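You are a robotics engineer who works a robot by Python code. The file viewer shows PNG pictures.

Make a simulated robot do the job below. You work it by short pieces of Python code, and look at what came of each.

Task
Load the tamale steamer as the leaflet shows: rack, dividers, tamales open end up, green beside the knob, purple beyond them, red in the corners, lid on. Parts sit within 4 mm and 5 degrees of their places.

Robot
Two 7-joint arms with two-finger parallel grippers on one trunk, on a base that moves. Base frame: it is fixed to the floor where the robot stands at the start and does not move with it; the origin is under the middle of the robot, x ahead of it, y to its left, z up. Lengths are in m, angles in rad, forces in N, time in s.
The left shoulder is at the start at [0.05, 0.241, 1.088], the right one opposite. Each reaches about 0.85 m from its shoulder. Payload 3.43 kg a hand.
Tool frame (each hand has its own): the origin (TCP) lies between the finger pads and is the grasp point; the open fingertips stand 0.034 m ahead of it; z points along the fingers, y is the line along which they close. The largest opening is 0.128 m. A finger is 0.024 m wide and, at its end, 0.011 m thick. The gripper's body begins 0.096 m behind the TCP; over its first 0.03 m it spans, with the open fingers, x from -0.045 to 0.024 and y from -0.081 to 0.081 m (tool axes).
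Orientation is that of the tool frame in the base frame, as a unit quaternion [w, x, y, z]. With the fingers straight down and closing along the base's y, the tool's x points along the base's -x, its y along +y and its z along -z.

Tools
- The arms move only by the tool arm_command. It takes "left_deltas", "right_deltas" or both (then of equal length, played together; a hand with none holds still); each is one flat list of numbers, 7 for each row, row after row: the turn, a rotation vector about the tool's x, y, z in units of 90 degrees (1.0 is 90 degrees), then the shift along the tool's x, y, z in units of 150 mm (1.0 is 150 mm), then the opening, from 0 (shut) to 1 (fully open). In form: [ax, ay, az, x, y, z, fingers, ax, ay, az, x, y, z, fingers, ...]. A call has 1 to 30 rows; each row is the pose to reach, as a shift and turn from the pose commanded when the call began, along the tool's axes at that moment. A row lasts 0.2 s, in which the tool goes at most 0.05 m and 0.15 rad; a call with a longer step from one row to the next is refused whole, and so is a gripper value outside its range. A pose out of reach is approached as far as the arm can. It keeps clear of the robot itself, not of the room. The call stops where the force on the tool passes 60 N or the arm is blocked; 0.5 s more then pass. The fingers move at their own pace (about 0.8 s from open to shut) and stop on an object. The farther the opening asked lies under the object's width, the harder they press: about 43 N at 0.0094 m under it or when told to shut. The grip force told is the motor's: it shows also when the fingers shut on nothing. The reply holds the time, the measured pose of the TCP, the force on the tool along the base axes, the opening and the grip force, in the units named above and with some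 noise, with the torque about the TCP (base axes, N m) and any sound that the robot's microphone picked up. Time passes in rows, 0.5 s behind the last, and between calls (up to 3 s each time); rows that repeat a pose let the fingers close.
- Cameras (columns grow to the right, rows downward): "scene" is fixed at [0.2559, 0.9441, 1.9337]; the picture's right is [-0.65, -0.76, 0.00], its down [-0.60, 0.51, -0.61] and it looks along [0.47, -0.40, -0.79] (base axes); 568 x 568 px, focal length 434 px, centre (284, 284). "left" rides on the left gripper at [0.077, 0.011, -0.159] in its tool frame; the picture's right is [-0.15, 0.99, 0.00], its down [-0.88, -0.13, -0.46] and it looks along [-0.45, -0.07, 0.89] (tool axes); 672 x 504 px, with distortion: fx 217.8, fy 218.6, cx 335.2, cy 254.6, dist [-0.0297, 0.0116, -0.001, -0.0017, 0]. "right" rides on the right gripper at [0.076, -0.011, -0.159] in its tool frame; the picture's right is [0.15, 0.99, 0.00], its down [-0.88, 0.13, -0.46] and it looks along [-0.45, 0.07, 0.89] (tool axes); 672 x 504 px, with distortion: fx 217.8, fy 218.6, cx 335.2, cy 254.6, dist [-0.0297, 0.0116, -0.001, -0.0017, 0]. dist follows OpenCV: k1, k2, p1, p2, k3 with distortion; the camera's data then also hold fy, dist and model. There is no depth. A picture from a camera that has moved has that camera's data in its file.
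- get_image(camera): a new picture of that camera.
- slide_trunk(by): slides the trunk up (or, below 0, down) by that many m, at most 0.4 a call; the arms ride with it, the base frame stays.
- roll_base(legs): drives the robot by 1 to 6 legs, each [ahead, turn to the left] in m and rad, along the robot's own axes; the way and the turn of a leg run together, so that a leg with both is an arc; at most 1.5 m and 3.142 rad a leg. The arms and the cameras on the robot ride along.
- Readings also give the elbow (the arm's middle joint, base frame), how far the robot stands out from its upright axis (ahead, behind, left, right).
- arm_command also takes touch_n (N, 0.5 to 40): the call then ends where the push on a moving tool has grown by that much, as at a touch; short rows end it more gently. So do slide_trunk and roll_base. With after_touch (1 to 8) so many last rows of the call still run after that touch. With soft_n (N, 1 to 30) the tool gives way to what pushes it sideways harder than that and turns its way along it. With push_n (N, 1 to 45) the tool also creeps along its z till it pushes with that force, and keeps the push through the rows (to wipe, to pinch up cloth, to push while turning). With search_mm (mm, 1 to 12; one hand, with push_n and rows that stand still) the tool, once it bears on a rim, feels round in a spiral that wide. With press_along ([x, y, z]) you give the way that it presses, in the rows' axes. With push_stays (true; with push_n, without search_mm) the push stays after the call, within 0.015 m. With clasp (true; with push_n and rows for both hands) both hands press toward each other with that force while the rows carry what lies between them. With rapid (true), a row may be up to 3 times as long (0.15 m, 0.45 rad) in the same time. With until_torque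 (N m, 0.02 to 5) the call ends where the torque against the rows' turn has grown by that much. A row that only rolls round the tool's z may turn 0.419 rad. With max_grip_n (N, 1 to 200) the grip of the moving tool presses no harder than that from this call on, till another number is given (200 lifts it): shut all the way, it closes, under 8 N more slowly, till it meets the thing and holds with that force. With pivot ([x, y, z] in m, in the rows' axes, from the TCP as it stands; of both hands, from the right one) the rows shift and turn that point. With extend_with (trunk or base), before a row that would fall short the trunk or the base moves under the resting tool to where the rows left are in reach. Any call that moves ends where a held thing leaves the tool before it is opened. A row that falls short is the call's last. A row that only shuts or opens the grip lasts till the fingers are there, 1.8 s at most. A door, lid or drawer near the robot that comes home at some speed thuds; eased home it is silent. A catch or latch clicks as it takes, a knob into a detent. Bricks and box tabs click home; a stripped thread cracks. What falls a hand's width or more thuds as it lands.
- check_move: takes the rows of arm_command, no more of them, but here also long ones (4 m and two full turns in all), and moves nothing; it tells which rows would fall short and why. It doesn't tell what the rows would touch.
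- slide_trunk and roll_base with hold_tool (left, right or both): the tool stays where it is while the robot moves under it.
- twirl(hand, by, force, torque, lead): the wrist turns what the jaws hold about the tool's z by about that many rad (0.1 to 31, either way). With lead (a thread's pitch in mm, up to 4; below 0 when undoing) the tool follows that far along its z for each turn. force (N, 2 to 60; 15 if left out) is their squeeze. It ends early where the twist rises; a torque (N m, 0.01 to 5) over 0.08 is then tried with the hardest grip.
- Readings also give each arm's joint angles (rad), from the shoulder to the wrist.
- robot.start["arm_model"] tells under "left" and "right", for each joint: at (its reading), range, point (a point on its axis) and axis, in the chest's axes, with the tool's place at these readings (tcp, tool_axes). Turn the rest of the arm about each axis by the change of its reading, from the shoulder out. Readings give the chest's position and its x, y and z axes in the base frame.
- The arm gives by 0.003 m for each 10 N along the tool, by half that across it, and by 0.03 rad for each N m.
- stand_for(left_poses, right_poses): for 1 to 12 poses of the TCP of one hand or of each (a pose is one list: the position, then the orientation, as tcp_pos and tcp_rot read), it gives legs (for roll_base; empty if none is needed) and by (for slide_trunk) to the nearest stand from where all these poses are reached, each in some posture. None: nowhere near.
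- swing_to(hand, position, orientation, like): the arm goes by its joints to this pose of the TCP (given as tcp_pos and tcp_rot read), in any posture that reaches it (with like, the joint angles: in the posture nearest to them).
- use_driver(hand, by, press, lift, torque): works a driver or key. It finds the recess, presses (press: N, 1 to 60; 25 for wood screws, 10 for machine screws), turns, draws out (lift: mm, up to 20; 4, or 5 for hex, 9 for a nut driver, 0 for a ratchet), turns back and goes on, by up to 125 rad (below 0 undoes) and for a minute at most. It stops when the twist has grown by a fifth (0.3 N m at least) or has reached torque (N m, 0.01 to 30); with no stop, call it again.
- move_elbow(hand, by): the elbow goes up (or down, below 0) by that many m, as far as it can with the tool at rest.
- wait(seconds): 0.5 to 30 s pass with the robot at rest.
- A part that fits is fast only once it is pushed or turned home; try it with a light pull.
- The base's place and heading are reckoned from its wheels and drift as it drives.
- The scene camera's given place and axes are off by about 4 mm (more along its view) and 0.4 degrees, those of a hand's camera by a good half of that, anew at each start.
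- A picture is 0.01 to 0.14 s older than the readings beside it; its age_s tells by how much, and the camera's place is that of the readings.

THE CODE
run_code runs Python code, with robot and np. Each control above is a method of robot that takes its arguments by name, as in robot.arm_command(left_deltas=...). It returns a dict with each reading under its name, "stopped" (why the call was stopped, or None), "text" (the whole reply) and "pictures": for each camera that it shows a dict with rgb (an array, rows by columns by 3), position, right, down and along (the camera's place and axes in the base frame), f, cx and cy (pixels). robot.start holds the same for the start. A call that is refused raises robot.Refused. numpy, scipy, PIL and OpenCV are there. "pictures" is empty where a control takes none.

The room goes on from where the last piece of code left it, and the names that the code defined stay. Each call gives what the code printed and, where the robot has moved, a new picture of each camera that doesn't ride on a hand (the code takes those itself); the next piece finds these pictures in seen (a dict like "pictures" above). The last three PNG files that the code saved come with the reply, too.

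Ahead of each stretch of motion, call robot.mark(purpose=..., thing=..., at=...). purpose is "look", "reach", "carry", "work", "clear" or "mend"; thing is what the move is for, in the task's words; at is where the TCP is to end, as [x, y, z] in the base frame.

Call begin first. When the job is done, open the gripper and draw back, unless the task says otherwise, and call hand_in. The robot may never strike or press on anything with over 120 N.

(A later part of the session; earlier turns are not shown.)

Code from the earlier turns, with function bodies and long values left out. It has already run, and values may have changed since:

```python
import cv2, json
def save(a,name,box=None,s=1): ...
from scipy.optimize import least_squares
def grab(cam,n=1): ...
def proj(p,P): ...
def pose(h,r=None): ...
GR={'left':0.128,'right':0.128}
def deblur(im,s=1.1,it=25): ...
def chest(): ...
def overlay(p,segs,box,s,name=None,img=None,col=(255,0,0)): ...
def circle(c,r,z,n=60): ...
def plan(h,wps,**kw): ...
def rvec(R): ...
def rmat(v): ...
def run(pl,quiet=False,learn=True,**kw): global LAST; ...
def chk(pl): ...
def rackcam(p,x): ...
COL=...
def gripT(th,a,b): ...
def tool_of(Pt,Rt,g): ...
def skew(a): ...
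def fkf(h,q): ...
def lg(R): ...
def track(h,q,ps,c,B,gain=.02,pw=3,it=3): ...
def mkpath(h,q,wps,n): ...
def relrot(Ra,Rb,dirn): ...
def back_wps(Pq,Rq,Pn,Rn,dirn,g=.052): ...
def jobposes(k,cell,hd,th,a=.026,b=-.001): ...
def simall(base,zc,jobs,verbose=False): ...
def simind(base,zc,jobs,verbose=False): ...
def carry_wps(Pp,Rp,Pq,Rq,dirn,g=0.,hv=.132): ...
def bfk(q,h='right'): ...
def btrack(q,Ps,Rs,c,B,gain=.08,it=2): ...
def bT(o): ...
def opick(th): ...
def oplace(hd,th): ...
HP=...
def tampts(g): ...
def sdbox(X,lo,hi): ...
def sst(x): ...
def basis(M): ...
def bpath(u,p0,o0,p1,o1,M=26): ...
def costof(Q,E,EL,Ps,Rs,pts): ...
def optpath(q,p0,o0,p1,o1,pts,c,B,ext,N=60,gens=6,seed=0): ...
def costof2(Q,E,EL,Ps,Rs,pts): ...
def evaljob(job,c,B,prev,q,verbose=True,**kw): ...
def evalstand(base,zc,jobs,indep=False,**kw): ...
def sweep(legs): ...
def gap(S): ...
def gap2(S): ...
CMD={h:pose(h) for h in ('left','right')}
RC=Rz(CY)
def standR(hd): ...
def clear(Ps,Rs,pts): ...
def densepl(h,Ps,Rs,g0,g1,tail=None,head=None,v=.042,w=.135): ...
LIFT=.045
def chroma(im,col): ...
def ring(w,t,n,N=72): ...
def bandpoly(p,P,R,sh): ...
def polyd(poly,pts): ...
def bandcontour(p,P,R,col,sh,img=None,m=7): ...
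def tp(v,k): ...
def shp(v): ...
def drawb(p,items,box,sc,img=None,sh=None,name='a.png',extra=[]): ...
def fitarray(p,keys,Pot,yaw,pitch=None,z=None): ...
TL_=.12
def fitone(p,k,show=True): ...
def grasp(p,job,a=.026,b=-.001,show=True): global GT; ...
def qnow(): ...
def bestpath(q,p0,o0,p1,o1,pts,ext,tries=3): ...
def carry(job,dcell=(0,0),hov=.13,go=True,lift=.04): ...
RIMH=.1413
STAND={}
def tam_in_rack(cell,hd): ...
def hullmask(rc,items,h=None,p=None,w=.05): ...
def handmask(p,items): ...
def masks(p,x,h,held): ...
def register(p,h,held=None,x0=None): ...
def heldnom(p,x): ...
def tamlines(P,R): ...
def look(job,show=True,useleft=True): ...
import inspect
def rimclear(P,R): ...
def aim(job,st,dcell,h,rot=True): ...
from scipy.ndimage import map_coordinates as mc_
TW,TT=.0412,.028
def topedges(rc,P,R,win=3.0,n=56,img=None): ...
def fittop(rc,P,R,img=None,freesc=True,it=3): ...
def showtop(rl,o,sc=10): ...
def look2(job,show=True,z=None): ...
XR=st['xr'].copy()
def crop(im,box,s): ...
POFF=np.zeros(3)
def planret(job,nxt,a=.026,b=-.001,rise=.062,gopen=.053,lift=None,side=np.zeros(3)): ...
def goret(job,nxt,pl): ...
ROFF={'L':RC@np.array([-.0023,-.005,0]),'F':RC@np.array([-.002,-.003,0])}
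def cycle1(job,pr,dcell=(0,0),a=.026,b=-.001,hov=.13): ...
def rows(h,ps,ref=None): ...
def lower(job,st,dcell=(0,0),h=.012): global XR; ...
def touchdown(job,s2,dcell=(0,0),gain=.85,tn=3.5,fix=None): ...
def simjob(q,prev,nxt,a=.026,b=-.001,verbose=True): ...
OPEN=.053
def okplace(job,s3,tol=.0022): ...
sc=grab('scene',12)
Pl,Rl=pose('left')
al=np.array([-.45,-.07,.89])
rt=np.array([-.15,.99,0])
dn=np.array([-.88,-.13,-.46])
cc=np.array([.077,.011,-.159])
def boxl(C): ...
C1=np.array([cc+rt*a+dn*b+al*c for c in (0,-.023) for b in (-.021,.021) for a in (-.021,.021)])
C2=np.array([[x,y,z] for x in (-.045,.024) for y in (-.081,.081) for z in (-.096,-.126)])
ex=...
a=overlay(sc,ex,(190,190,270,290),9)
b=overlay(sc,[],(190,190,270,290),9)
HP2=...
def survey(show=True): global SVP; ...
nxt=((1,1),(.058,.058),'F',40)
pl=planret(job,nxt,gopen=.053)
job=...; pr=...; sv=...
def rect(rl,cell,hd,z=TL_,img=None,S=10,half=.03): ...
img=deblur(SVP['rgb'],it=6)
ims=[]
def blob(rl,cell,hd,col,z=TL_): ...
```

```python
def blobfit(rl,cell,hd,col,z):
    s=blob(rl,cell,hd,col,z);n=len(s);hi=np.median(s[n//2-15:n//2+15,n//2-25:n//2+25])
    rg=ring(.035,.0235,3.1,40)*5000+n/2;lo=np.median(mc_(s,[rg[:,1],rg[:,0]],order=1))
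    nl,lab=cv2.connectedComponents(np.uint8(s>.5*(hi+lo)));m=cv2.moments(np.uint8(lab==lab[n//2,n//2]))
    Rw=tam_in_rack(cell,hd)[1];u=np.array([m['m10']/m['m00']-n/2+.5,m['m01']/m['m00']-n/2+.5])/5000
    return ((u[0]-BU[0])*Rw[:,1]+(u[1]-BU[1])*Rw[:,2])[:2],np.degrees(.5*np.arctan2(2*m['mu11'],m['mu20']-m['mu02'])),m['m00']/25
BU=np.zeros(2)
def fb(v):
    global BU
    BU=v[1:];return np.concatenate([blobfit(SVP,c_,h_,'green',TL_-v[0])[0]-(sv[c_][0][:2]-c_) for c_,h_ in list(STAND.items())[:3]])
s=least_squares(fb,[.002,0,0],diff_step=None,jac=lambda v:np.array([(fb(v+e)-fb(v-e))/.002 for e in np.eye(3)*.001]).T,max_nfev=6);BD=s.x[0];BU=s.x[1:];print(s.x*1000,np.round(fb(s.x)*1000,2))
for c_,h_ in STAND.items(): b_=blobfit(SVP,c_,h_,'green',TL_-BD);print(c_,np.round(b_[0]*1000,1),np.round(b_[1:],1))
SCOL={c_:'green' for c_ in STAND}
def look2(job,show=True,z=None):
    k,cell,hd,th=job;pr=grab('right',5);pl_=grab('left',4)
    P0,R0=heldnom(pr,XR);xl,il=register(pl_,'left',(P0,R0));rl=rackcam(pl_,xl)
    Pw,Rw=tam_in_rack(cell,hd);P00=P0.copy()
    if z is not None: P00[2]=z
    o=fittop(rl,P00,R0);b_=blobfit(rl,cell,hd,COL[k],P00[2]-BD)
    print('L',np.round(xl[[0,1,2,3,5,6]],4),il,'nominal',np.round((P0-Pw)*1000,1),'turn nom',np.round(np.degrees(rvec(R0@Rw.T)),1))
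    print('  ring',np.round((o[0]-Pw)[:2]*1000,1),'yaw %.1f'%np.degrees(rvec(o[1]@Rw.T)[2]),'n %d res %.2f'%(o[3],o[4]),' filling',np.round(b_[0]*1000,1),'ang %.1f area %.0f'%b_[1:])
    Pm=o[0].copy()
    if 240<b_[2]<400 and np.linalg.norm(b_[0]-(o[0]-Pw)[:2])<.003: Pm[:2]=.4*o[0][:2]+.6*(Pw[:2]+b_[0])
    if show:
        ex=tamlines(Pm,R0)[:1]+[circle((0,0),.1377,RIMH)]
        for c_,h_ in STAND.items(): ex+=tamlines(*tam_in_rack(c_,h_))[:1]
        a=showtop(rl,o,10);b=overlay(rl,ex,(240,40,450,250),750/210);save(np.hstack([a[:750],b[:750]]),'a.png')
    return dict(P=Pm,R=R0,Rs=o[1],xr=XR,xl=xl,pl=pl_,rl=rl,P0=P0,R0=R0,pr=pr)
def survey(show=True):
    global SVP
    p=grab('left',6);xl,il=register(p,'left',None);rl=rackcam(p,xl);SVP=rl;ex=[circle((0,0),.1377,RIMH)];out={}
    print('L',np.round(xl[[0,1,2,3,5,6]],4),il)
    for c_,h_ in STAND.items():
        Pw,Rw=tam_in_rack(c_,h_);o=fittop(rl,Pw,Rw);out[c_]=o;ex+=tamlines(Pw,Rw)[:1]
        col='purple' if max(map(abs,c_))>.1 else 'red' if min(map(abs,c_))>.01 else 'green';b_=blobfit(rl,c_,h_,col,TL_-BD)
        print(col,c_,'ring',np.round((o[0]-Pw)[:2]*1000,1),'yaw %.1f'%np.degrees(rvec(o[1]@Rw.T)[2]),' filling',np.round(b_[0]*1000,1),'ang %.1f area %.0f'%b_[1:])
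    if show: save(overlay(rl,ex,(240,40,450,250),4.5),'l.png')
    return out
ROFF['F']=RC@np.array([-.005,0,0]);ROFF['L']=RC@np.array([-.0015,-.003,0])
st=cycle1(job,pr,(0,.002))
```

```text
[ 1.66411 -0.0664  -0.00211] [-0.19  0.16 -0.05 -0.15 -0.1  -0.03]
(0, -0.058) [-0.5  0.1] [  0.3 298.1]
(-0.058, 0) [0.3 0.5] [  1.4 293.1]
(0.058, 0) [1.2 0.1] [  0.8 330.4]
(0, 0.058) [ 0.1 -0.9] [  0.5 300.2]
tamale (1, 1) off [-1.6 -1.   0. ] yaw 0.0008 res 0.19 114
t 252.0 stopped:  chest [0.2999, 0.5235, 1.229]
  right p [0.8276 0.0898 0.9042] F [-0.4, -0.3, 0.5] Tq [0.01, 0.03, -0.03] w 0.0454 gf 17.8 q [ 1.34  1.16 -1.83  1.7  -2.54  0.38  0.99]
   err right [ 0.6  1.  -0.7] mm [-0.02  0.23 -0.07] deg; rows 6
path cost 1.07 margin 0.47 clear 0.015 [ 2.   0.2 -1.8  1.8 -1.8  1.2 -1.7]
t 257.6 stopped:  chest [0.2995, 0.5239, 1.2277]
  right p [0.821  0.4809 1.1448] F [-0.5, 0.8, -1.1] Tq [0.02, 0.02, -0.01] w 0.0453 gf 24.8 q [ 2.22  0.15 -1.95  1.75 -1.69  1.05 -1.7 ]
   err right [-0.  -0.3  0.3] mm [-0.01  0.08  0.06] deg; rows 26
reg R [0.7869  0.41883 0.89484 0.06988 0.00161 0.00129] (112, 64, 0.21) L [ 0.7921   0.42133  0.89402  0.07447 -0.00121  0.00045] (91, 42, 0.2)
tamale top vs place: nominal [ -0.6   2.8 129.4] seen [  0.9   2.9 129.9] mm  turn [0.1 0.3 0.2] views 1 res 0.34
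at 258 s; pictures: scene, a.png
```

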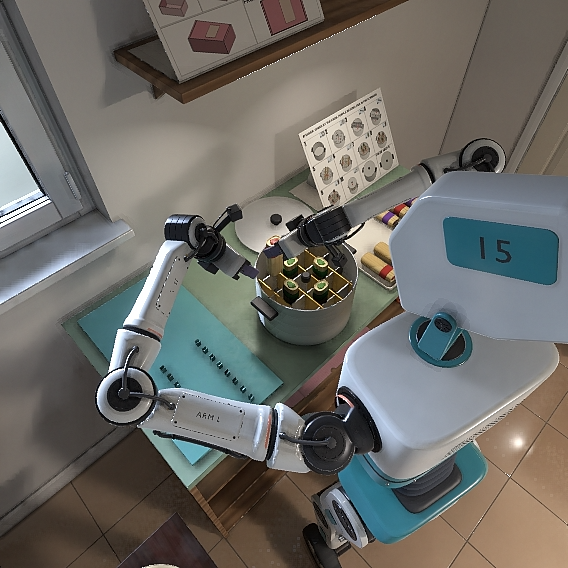

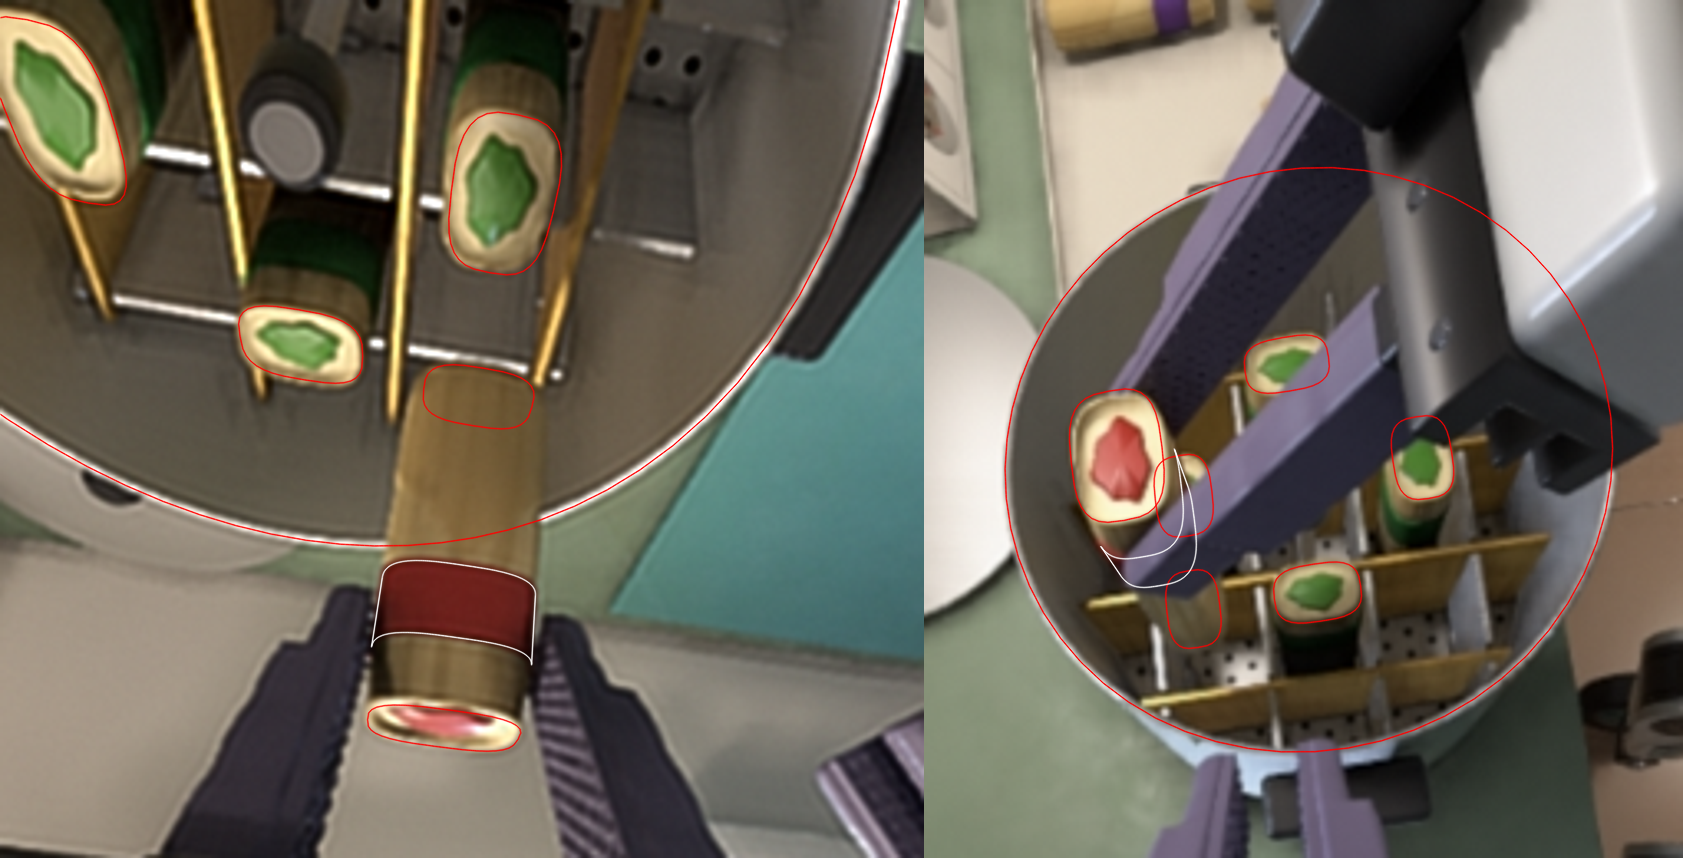

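```python
st['P'][0]-=.0005
s2=lower(job,st,(0,.0018),.038)
```

```text
t 259.3 stopped:  chest [0.2994, 0.5236, 1.2277]
  right p [0.8218 0.4819 1.0521] F [-0.5, -0.1, -0.9] Tq [0.0, 0.03, 0.02] w 0.0453 gf 25.4 q [ 2.08  0.09 -2.08  1.81 -1.94  0.97 -1.47]
   err right [ 1.3  1.7 -0.6] mm [-0.06 -0.01  0.22] deg; rows 6
L [ 0.7915  0.422   0.8942  0.0711 -0.0005  0.0003] (72, 24, 0.22) nominal [-0.9  3.  38.1] turn nom [-0.3 -0.4  0.2]
  ring [-1.2  2.9] yaw -3.2 n 46 res 0.17  filling [-0.7  2.8] ang -0.2 area 336
at 259 s; pictures: scene, a.png
```

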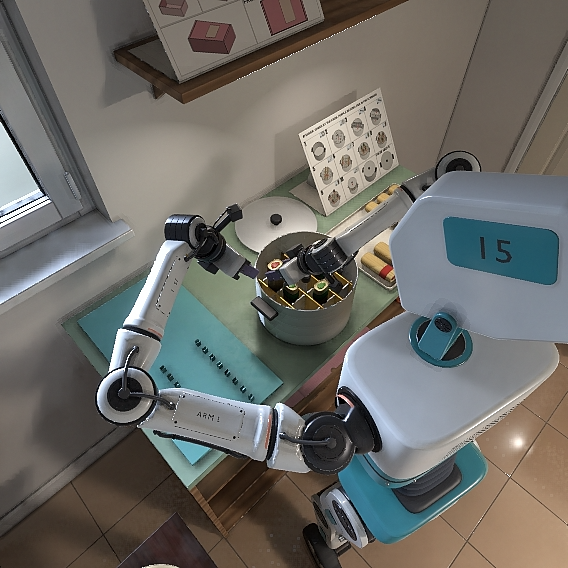

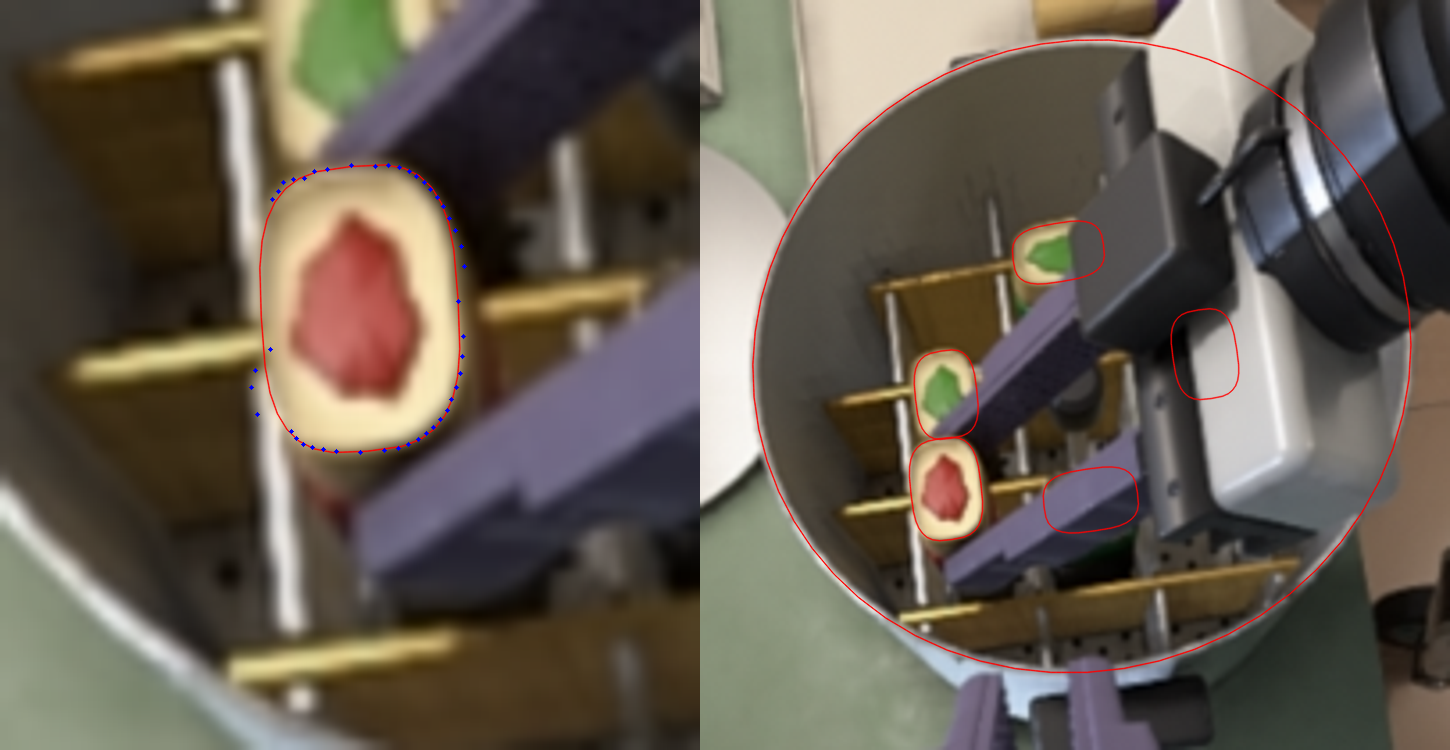

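```python
def touchdown(job,s2,dcell=(0,0),gain=.85,tn=3.5,fix=None,over=.012):
    k,cell,hd,th=job;Pw,Rw=tam_in_rack(cell,hd);e=(s2['P']-Pw) if fix is None else np.array(fix);h=s2['P0'][2]-TL_
    dxy=RC@np.r_[gain*(np.array(dcell)-e[:2]),0];P,R=CMD['right']
    zs=list(np.arange(.004,h-.002,.005))+[h-.0015,h+.0005,h+.002,h+.0035,h+.005,h+.0065]
    run({'right':[(P+dxy*min(1,z/min(over,h*.4))+[0,0,-z],R,0) for z in zs]},learn=False,touch_n=tn);return look2(job)
s3=touchdown(job,s2,(0,.001))
```

```text
t 261.9 stopped: stopped in row 11 (right hand): the force on the tool changed by as much as was asked; the chest [0.2993, 0.5236, 1.2277]
  right p [0.8212 0.4787 1.0152] F [0.8, -0.7, 0.6] Tq [0.0, -0.04, -0.01] w 0.0453 gf 25.5 q [ 2.01  0.07 -2.13  1.8  -2.05  0.96 -1.39]
   err right [-0.2  0.   0. ] mm [-0.12 -0.12  0.07] deg; rows 13
L [ 0.7916  0.4219  0.8943  0.0714 -0.0003  0.0006] (83, 24, 0.21) nominal [-1.   0.2  0.5] turn nom [-0.3 -0.6  0.2]
  ring [-0.4  0.6] yaw 0.4 n 54 res 0.19  filling [-0.3  0.5] ang -0.5 area 337
at 262 s; pictures: scene, a.png
```

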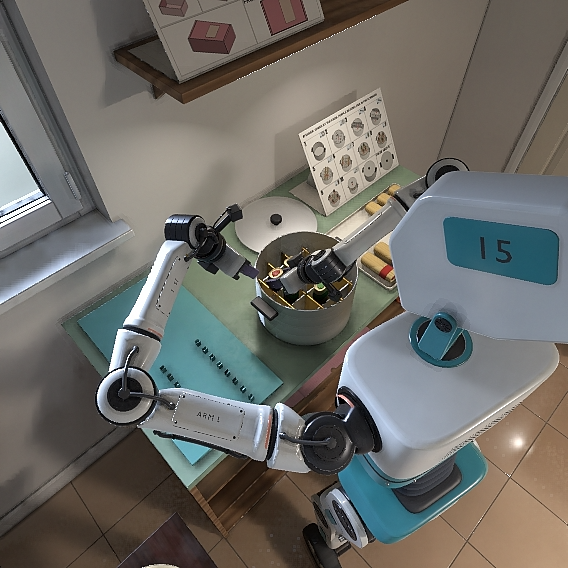

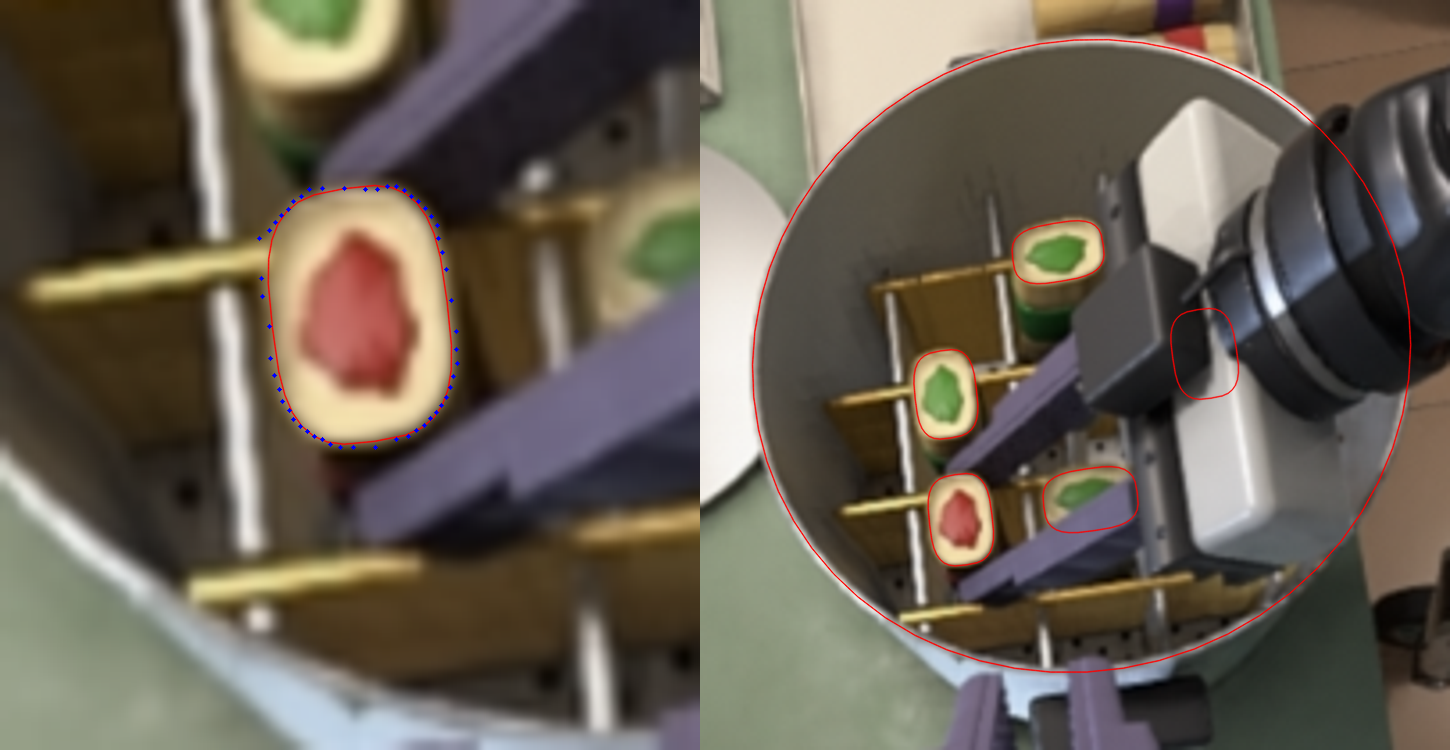

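```python
def planret(job,nxt,a=.026,b=-.001,rise=.062,gopen=.053,lift=None,side=np.zeros(3),zs=(.006,.018,.036),tries=3):
    lift=lift or LIFT
    k,cell,hd,th=job;P,R=CMD['right'];Pp,Rp=jobposes(*nxt,a=a,b=b)[:2];Pp=Pp+POFF
    c,B=chest();q=btrack(qnow(),np.linspace(P,P+[0,0,rise],3)[None],np.tile(R,(1,3,1,1)),c,B)[0][0,-1]
    head=[(P,R,gopen)]+[(P+side+[0,0,z],R,gopen) for z in zs]
    for r in bestpath(q,P+[0,0,rise],oplace(hd,th),Pp+[0,0,lift],opick(nxt[3]),HP,np.array([0,0,-lift]),tries=tries):
        g0,c0=GR['right'],CMD['right'];GR['right']=gopen;CMD['right']=head[-1][:2]
        Ps,Rs=r[6],r[7].copy();Rs[0]=R
        pl=densepl('right',Ps,Rs,gopen,gopen);GR['right']=g0;CMD['right']=c0
        pl=[(x[0],x[1],gopen if i<len(pl)*.35 else OPEN) for i,x in enumerate(pl)]
        cl=clear(np.array([x[0] for x in pl[1:]]),np.array([x[1] for x in pl[1:]]),HP2).min()
        print('path cost %.2f margin %.2f clear %.3f dense %.3f rows %d'%(r[0],r[3],r[4],cl,len(pl)),np.round(r[2][-5],1))
        if cl>.006 and chk({'right':head+pl+[(Pp,Rp,OPEN)]}): return head+pl
nxt=((0,0),(-.058,.058),'L',47)
pl=planret(job,nxt,gopen=.049,zs=(.004,.012,.024,.038))
if pl: goret(job,nxt,pl);job=nxt;sv=survey();pr=grab('right',6);fitone(pr,job[0])
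```

```text
path cost 1.35 margin 0.16 clear 0.020 dense 0.019 rows 26 [ 1.3  1.5 -1.7  2.3 -2.5  0.7  1. ]
opened to 0.0492 [0.5, 0.0, -1.6]
t 269.0 stopped:  chest [0.2988, 0.5236, 1.2292]
  right p [0.6817 0.1457 0.9515] F [-0.4, 0.2, 0.5] Tq [0.01, 0.0, -0.01] w 0.0531 gf 0.0 q [ 1.64  1.52 -2.07  2.33 -2.52  0.72  0.99]
   err right [ 0.5  1.6 -1.4] mm [-0.13  0.14  0.06] deg; rows 30
L [ 0.7916  0.421   0.8935  0.0727 -0.0005  0.0018] (229, 75, 0.21)
green (0, -0.058) ring [-0.5  0.1] yaw 0.5  filling [-0.6  0.3] ang 1.0 area 300
green (-0.058, 0) ring [0.3 0.8] yaw -1.0  filling [0.4 0.6] ang 1.3 area 290
green (0.058, 0) ring [ 1.4 -4.1] yaw 0.5  filling [ 1.2 -4. ] ang 1.1 area 331
green (0, 0.058) ring [ 1.2 -0.2] yaw -5.0  filling [ 0.3 -0.8] ang 0.6 area 302
red (0.058, 0.058) ring [-0.3  0.8] yaw -0.2  filling [-0.2  0.9] ang 0.1 area 331
tamale (0, 0) off [ 0.1 -0.7  0. ] yaw 0.0 res 0.19 116
at 269 s; pictures: scene, l.png, r.png
```

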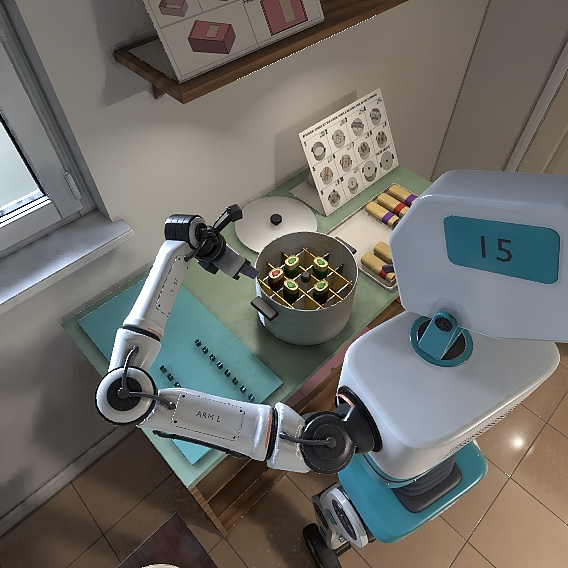

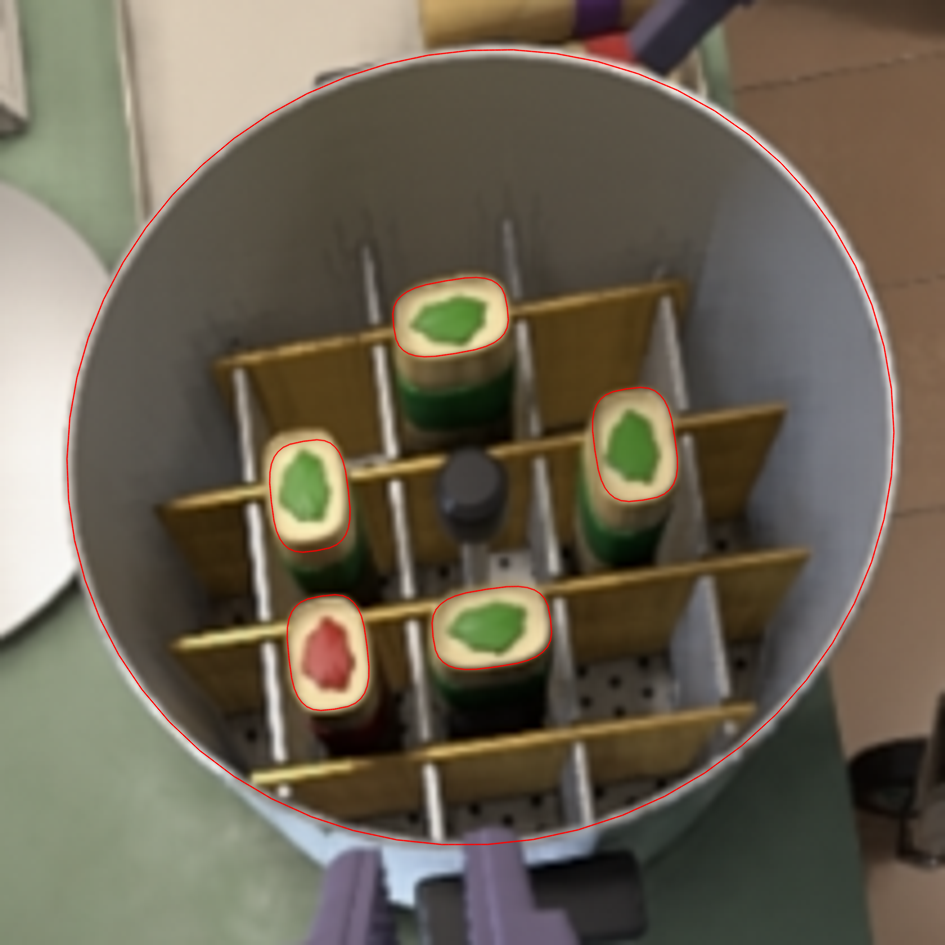

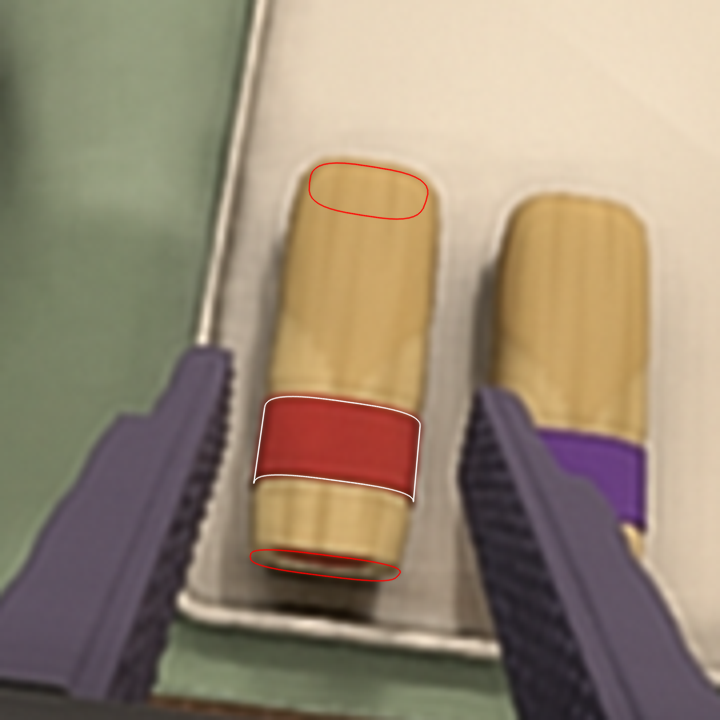

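```python
print('green at touch-down',np.round(blobfit(s3['rl'],(.058,0),'F','green',TL_-BD)[0]*1000,1))
P0_=pl[0][0];R0_=pl[0][1]
for x in pl[:10]: print(np.round((x[0]-P0_)@RC*1000,1),np.round(np.degrees(rvec(x[1]@R0_.T)),1),x[2])
tipc=np.array([[x,y,.034] for x in (-.012,.012) for y in (-.0358,-.0245,.0245,.0358)])
def lagsim(pl,tau,delay=0):
    X=np.array([(tipc@x[1].T+x[0]) for x in pl]);t=np.arange(len(pl))*.2;tt=np.arange(0,t[-1],.01);cur=X[0].copy();o=[]
    for u in tt:
        i=min(int(u/.2),len(pl)-2);f=u/.2-i;cur+=(X[i]*(1-f)+X[i+1]*f-cur)*.01/tau;o.append(cur.copy())
    return tt,(np.array(o)-X[0])@RC
for tau in (.1,.25):
    tt,D=lagsim(pl,tau)
    for z in (.02,.034,.04,.05):
        i=np.argmax(D[:,4:,2].mean(1)>z);print(tau,z,'t %.2f'%tt[i],'lateral',np.round(D[i,4:,:2].mean(0)*1000,1))
save(overlay(SVP,[tamlines(*tam_in_rack((.058,0),'F'))[0]],(280,115,350,215),10,img=np.clip((np.clip(deblur(SVP['rgb'],it=8),0,255)/255.)**.6*255,0,255)),'a.png')
```

```text
green at touch-down [ 1.2 -0.2]
[0. 0. 0.] [0. 0. 0.] 0.049
[0. 0. 4.] [0. 0. 0.] 0.049
[ 0.  0. 12.] [0. 0. 0.] 0.049
[ 0.  0. 24.] [0. 0. 0.] 0.049
[ 0.  0. 38.] [0. 0. 0.] 0.049
[-0.1 -0.2 60.5] [ 0.  0. -0.] 0.049
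[ -9.1 -20.7  79. ] [ 4.2  0.6 -4.7] 0.049
[-20.3 -46.4  88.4] [  9.    0.9 -10.5] 0.049
[-31.9 -73.5  95.1] [ 13.9   1.3 -16.2] 0.049
[ -43.2 -100.1   99.2] [ 18.7   1.5 -22. ] 0.049
0.1 0.02 t 0.62 lateral [0. 0.]
0.1 0.034 t 0.83 lateral [-0. -0.]
0.1 0.04 t 0.90 lateral [-0. -0.]
0.1 0.05 t 1.00 lateral [-0.1 -0.1]
0.25 0.02 t 0.74 lateral [0. 0.]
0.25 0.034 t 0.95 lateral [-0. -0.]
0.25 0.04 t 1.01 lateral [-0.1 -0.1]
0.25 0.05 t 1.13 lateral [-1.5 -3.1]
at 269 s; pictures: a.png
```

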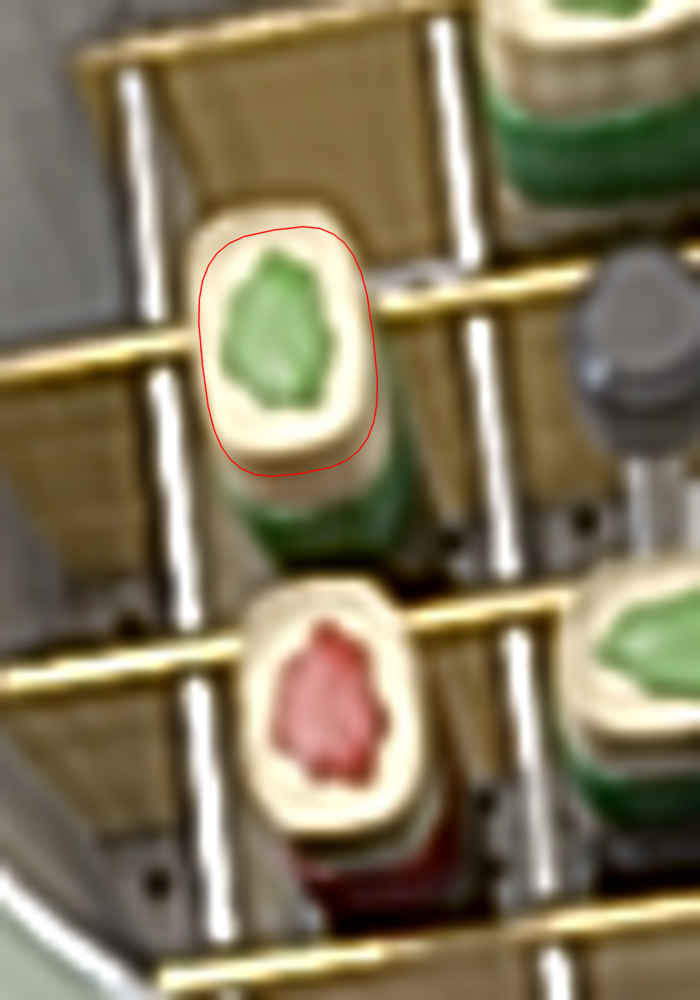

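```python
p=grab('left',12);rl=rackcam(p,register(p,'left',None)[0]);img=deblur(rl['rgb'],it=8)
gi=np.clip((np.clip(img,0,255)/255.)**.55*255,0,255)
ims=[]
for c_,h_,off in (((.058,0),'F',(1.2,-4)),((-.058,0),'F',(.4,.6))):
    Pw,Rw=tam_in_rack(c_,h_);P_=Pw+np.r_[off,0]/1000;u=np.ravel(proj(rl,P_[None]));bx=(int(u[0]-28),int(u[1]-20),int(u[0]+32),int(u[1]+50))
    ims.append(drawb(rl,[(P_,Rw)],bx,12,gi,name=None,extra=tamlines(P_,Rw)))
save(np.hstack(ims),'a.png')
sc=grab('scene',10);save(deblur(sc['rgb'],it=3),'s.png',(255,240,345,320),11)
```

```text
at 269 s; pictures: a.png, s.png
```

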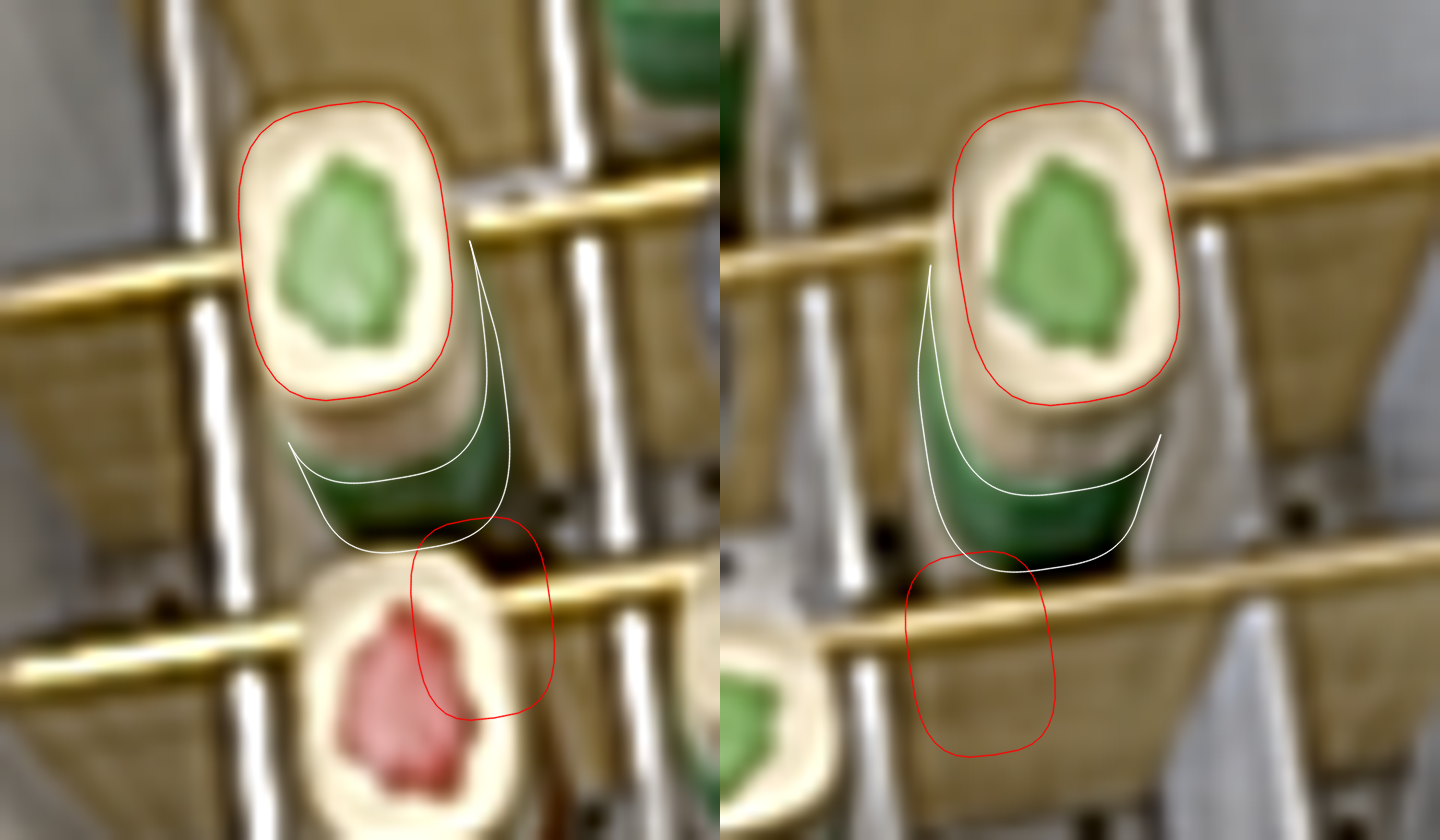

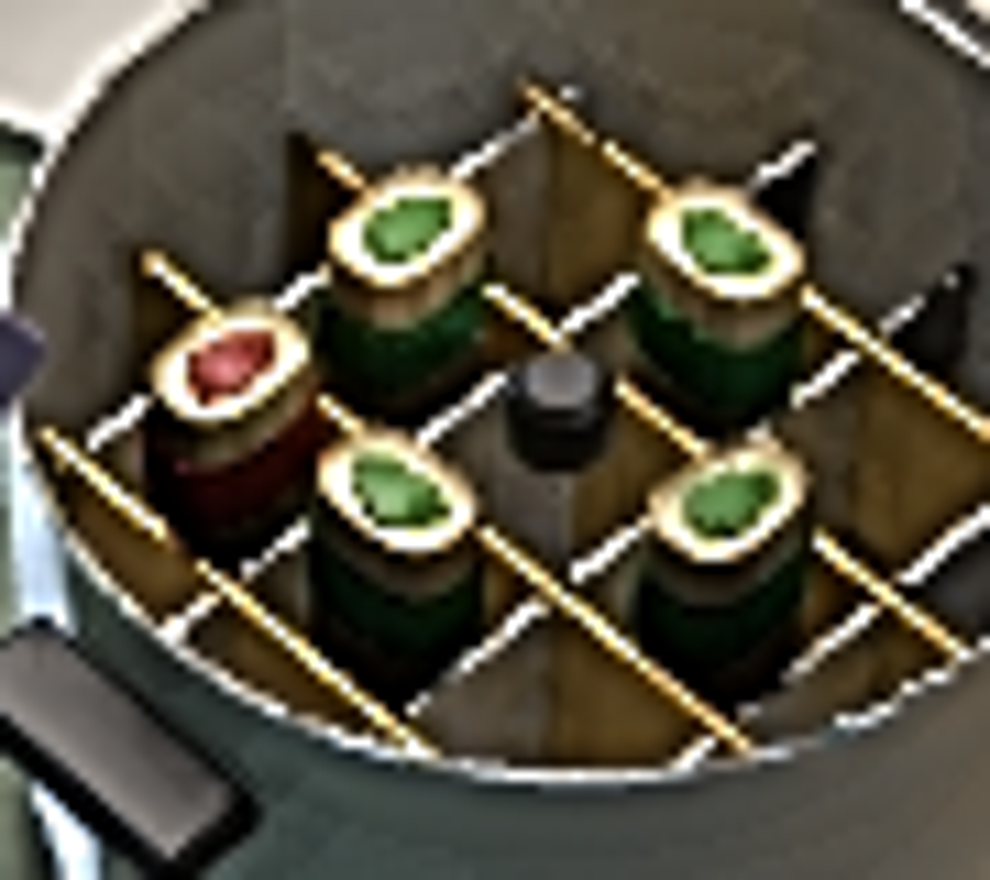

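```python
st=cycle1(job,pr,(-.001,0))
```

```text
tamale (0, 0) off [ 0.1 -0.7  0. ] yaw 0.0 res 0.19 116
t 271.3 stopped:  chest [0.2987, 0.5236, 1.2292]
  right p [0.6815 0.1436 0.9066] F [-0.7, -0.2, -0.1] Tq [0.01, -0.02, 0.0] w 0.0452 gf 25.2 q [ 1.5   1.46 -2.11  2.25 -2.76  0.62  1.18]
   err right [ 0.4 -0.1 -0.2] mm [ 0.28 -0.25  0.23] deg; rows 6
path cost 1.12 margin 0.19 clear 0.015 [ 1.7  0.7 -1.5  1.7 -0.9  1.1  2.2]
t 275.6 stopped:  chest [0.2994, 0.5228, 1.2252]
  right p [0.7291 0.4459 1.1427] F [0.5, -0.3, -0.7] Tq [0.0, -0.02, 0.05] w 0.0452 gf 25.2 q [ 1.84  0.66 -1.7   1.66 -0.7   1.06  2.15]
   err right [-1.7  0.5  1. ] mm [ 0.16 -0.38  0.02] deg; rows 19
reg R [0.79053 0.41307 0.89428 0.07283 0.00023 0.00219] (92, 56, 0.34) L [ 0.79162  0.42126  0.8935   0.07181 -0.00024  0.00102] (174, 58, 0.21)
tamale top vs place: nominal [ -2.    0.  130.1] seen [ -2.2  -0.7 129.8] mm  turn [-0.2 -0.5  0.1] views 2 res 0.3
at 276 s; pictures: scene, a.png
```

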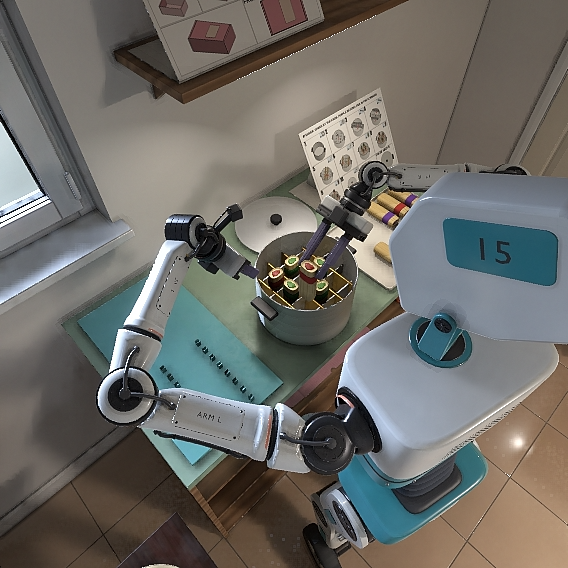

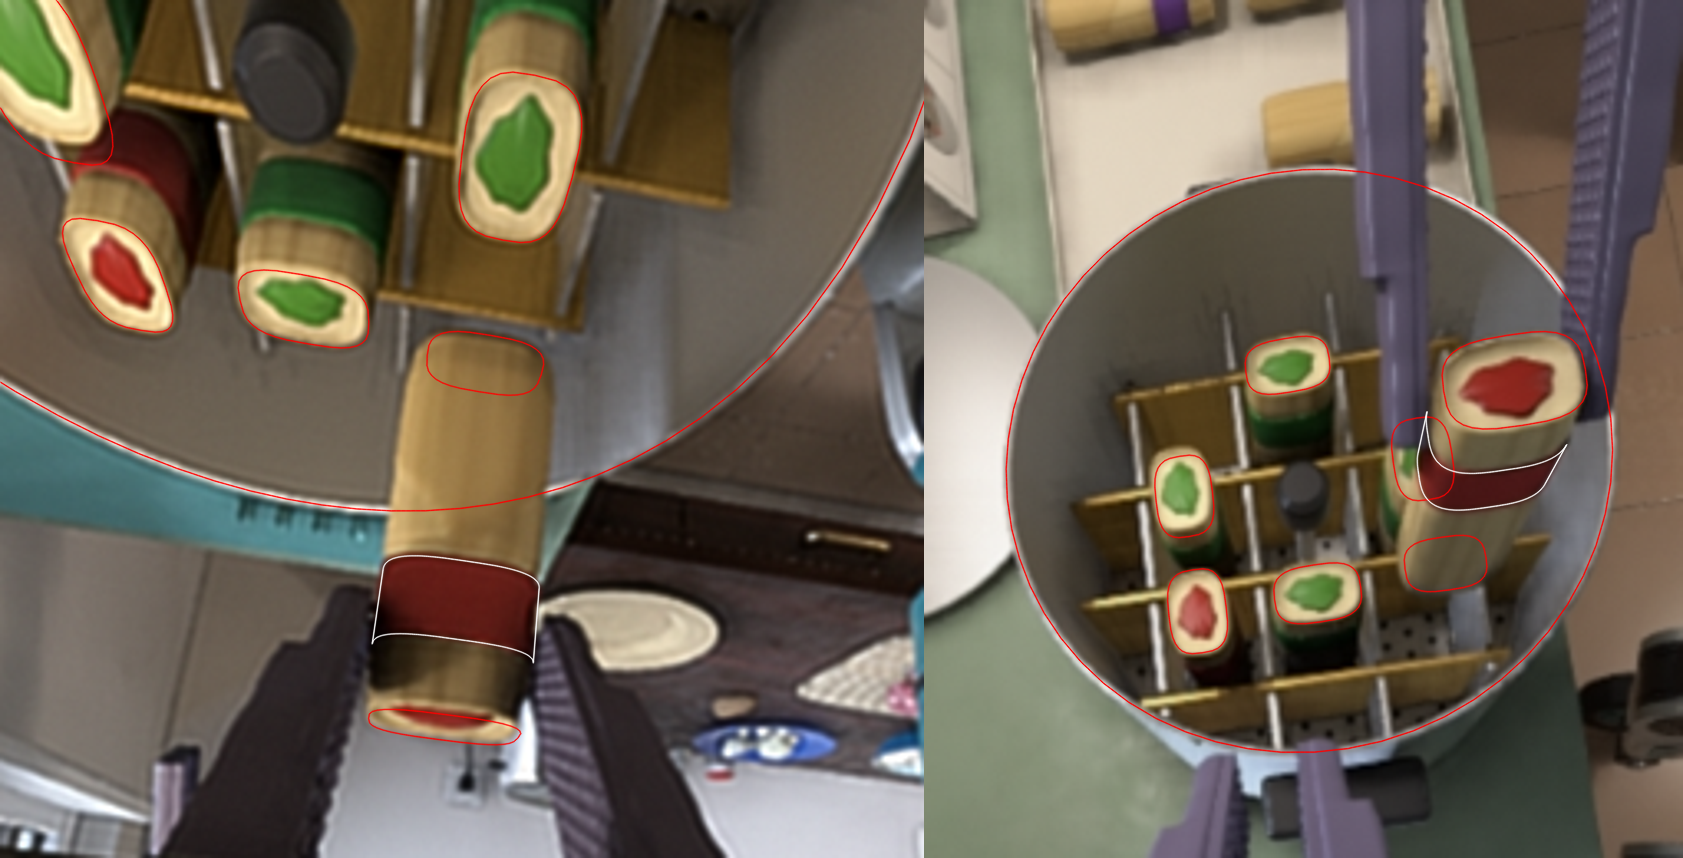

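```python
def lower(job,st,dcell=(0,0),h=.012,tilt=(0,0,0)):
    global XR
    XR=st['xr'].copy();s_=dict(st);s_['R']=rmat(-np.radians(np.array(tilt,float)))@st['R'];P1,R1=aim(job,s_,dcell,h);P,R=CMD['right']
    pl=plan('right',[(np.r_[P1[:2],P[2]-.03],R1,0,.012),(P1,R1,0)],v=.025)
    assert chk({'right':pl});run({'right':pl},learn=False);return look2(job)
s2=lower(job,st,(-.0012,0),.038,tilt=(0,-.4,0))
```

```text
t 277.2 stopped:  chest [0.2994, 0.5228, 1.2251]
  right p [0.7319 0.4433 1.05  ] F [-0.3, 0.0, -1.1] Tq [-0.01, 0.0, -0.01] w 0.0452 gf 25.2 q [ 1.68  0.66 -1.77  1.68 -0.78  0.93  2.05]
   err right [ 1.1 -3.1 -0.2] mm [ 0.06 -0.05 -0.17] deg; rows 6
L [ 0.7916  0.4212  0.8938  0.0719 -0.0007  0.0016] (152, 48, 0.21) nominal [ 0.8 -1.5 38. ] turn nom [ 0.3 -0.2  0. ]
  ring [ 0.7 -0.4] yaw 0.5 n 55 res 0.13  filling [ 0.5 -0.3] ang 0.4 area 294
at 277 s; pictures: scene, a.png
```

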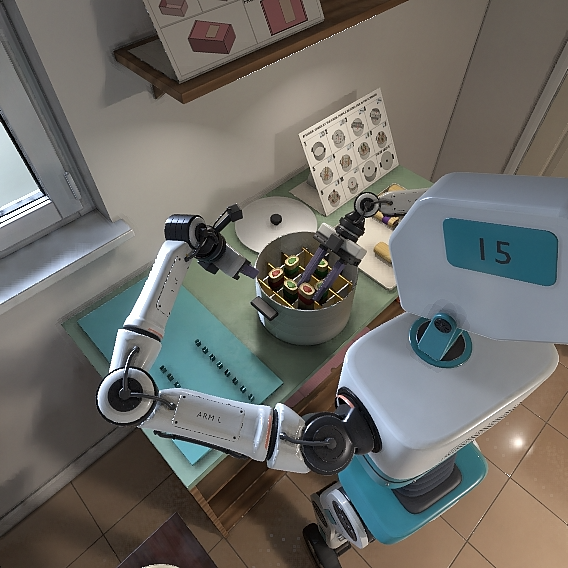

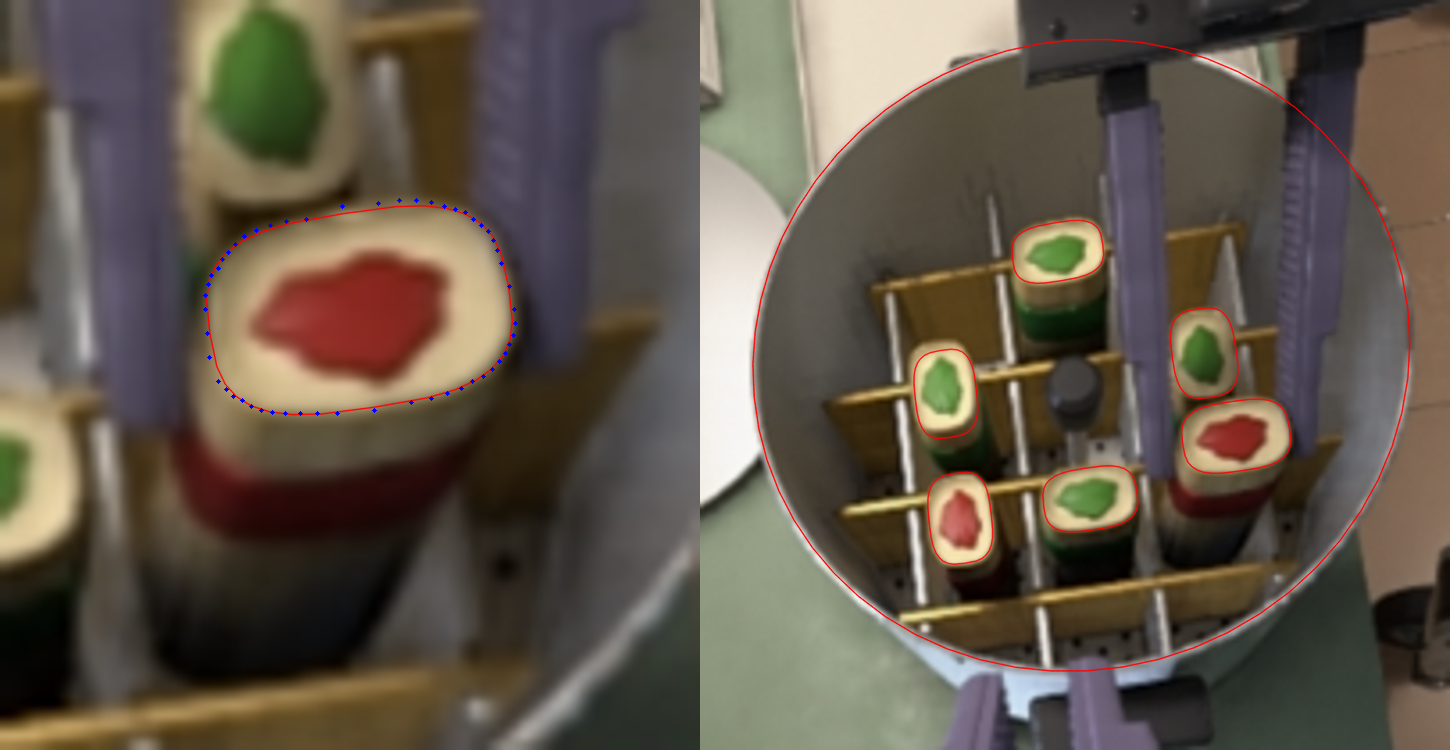

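```python
s3=touchdown(job,s2,(-.0008,0),gain=.9,fix=(.0006,-.0007,0),tn=4.5,over=.008)
```

```text
t 279.9 stopped: stopped in row 11 (right hand): the force on the tool changed by as much as was asked; the chest [0.2994, 0.5229, 1.2251]
  right p [0.7306 0.4458 1.0124] F [-0.4, 0.0, -0.3] Tq [0.0, 0.03, 0.0] w 0.0452 gf 25.1 q [ 1.61  0.65 -1.79  1.67 -0.81  0.88  2.  ]
   err right [ 1.1 -1.1  0. ] mm [ 0.01 -0.01 -0.06] deg; rows 13
L [ 0.7916  0.4211  0.8939  0.0723 -0.0007  0.0015] (157, 50, 0.21) nominal [ 0.5 -1.3  1.6] turn nom [ 0.3 -0.1  0.1]
  ring [0.4 1.1] yaw -1.8 n 54 res 0.20  filling [-0.2  1.3] ang -0.4 area 284
at 280 s; pictures: scene, a.png
```

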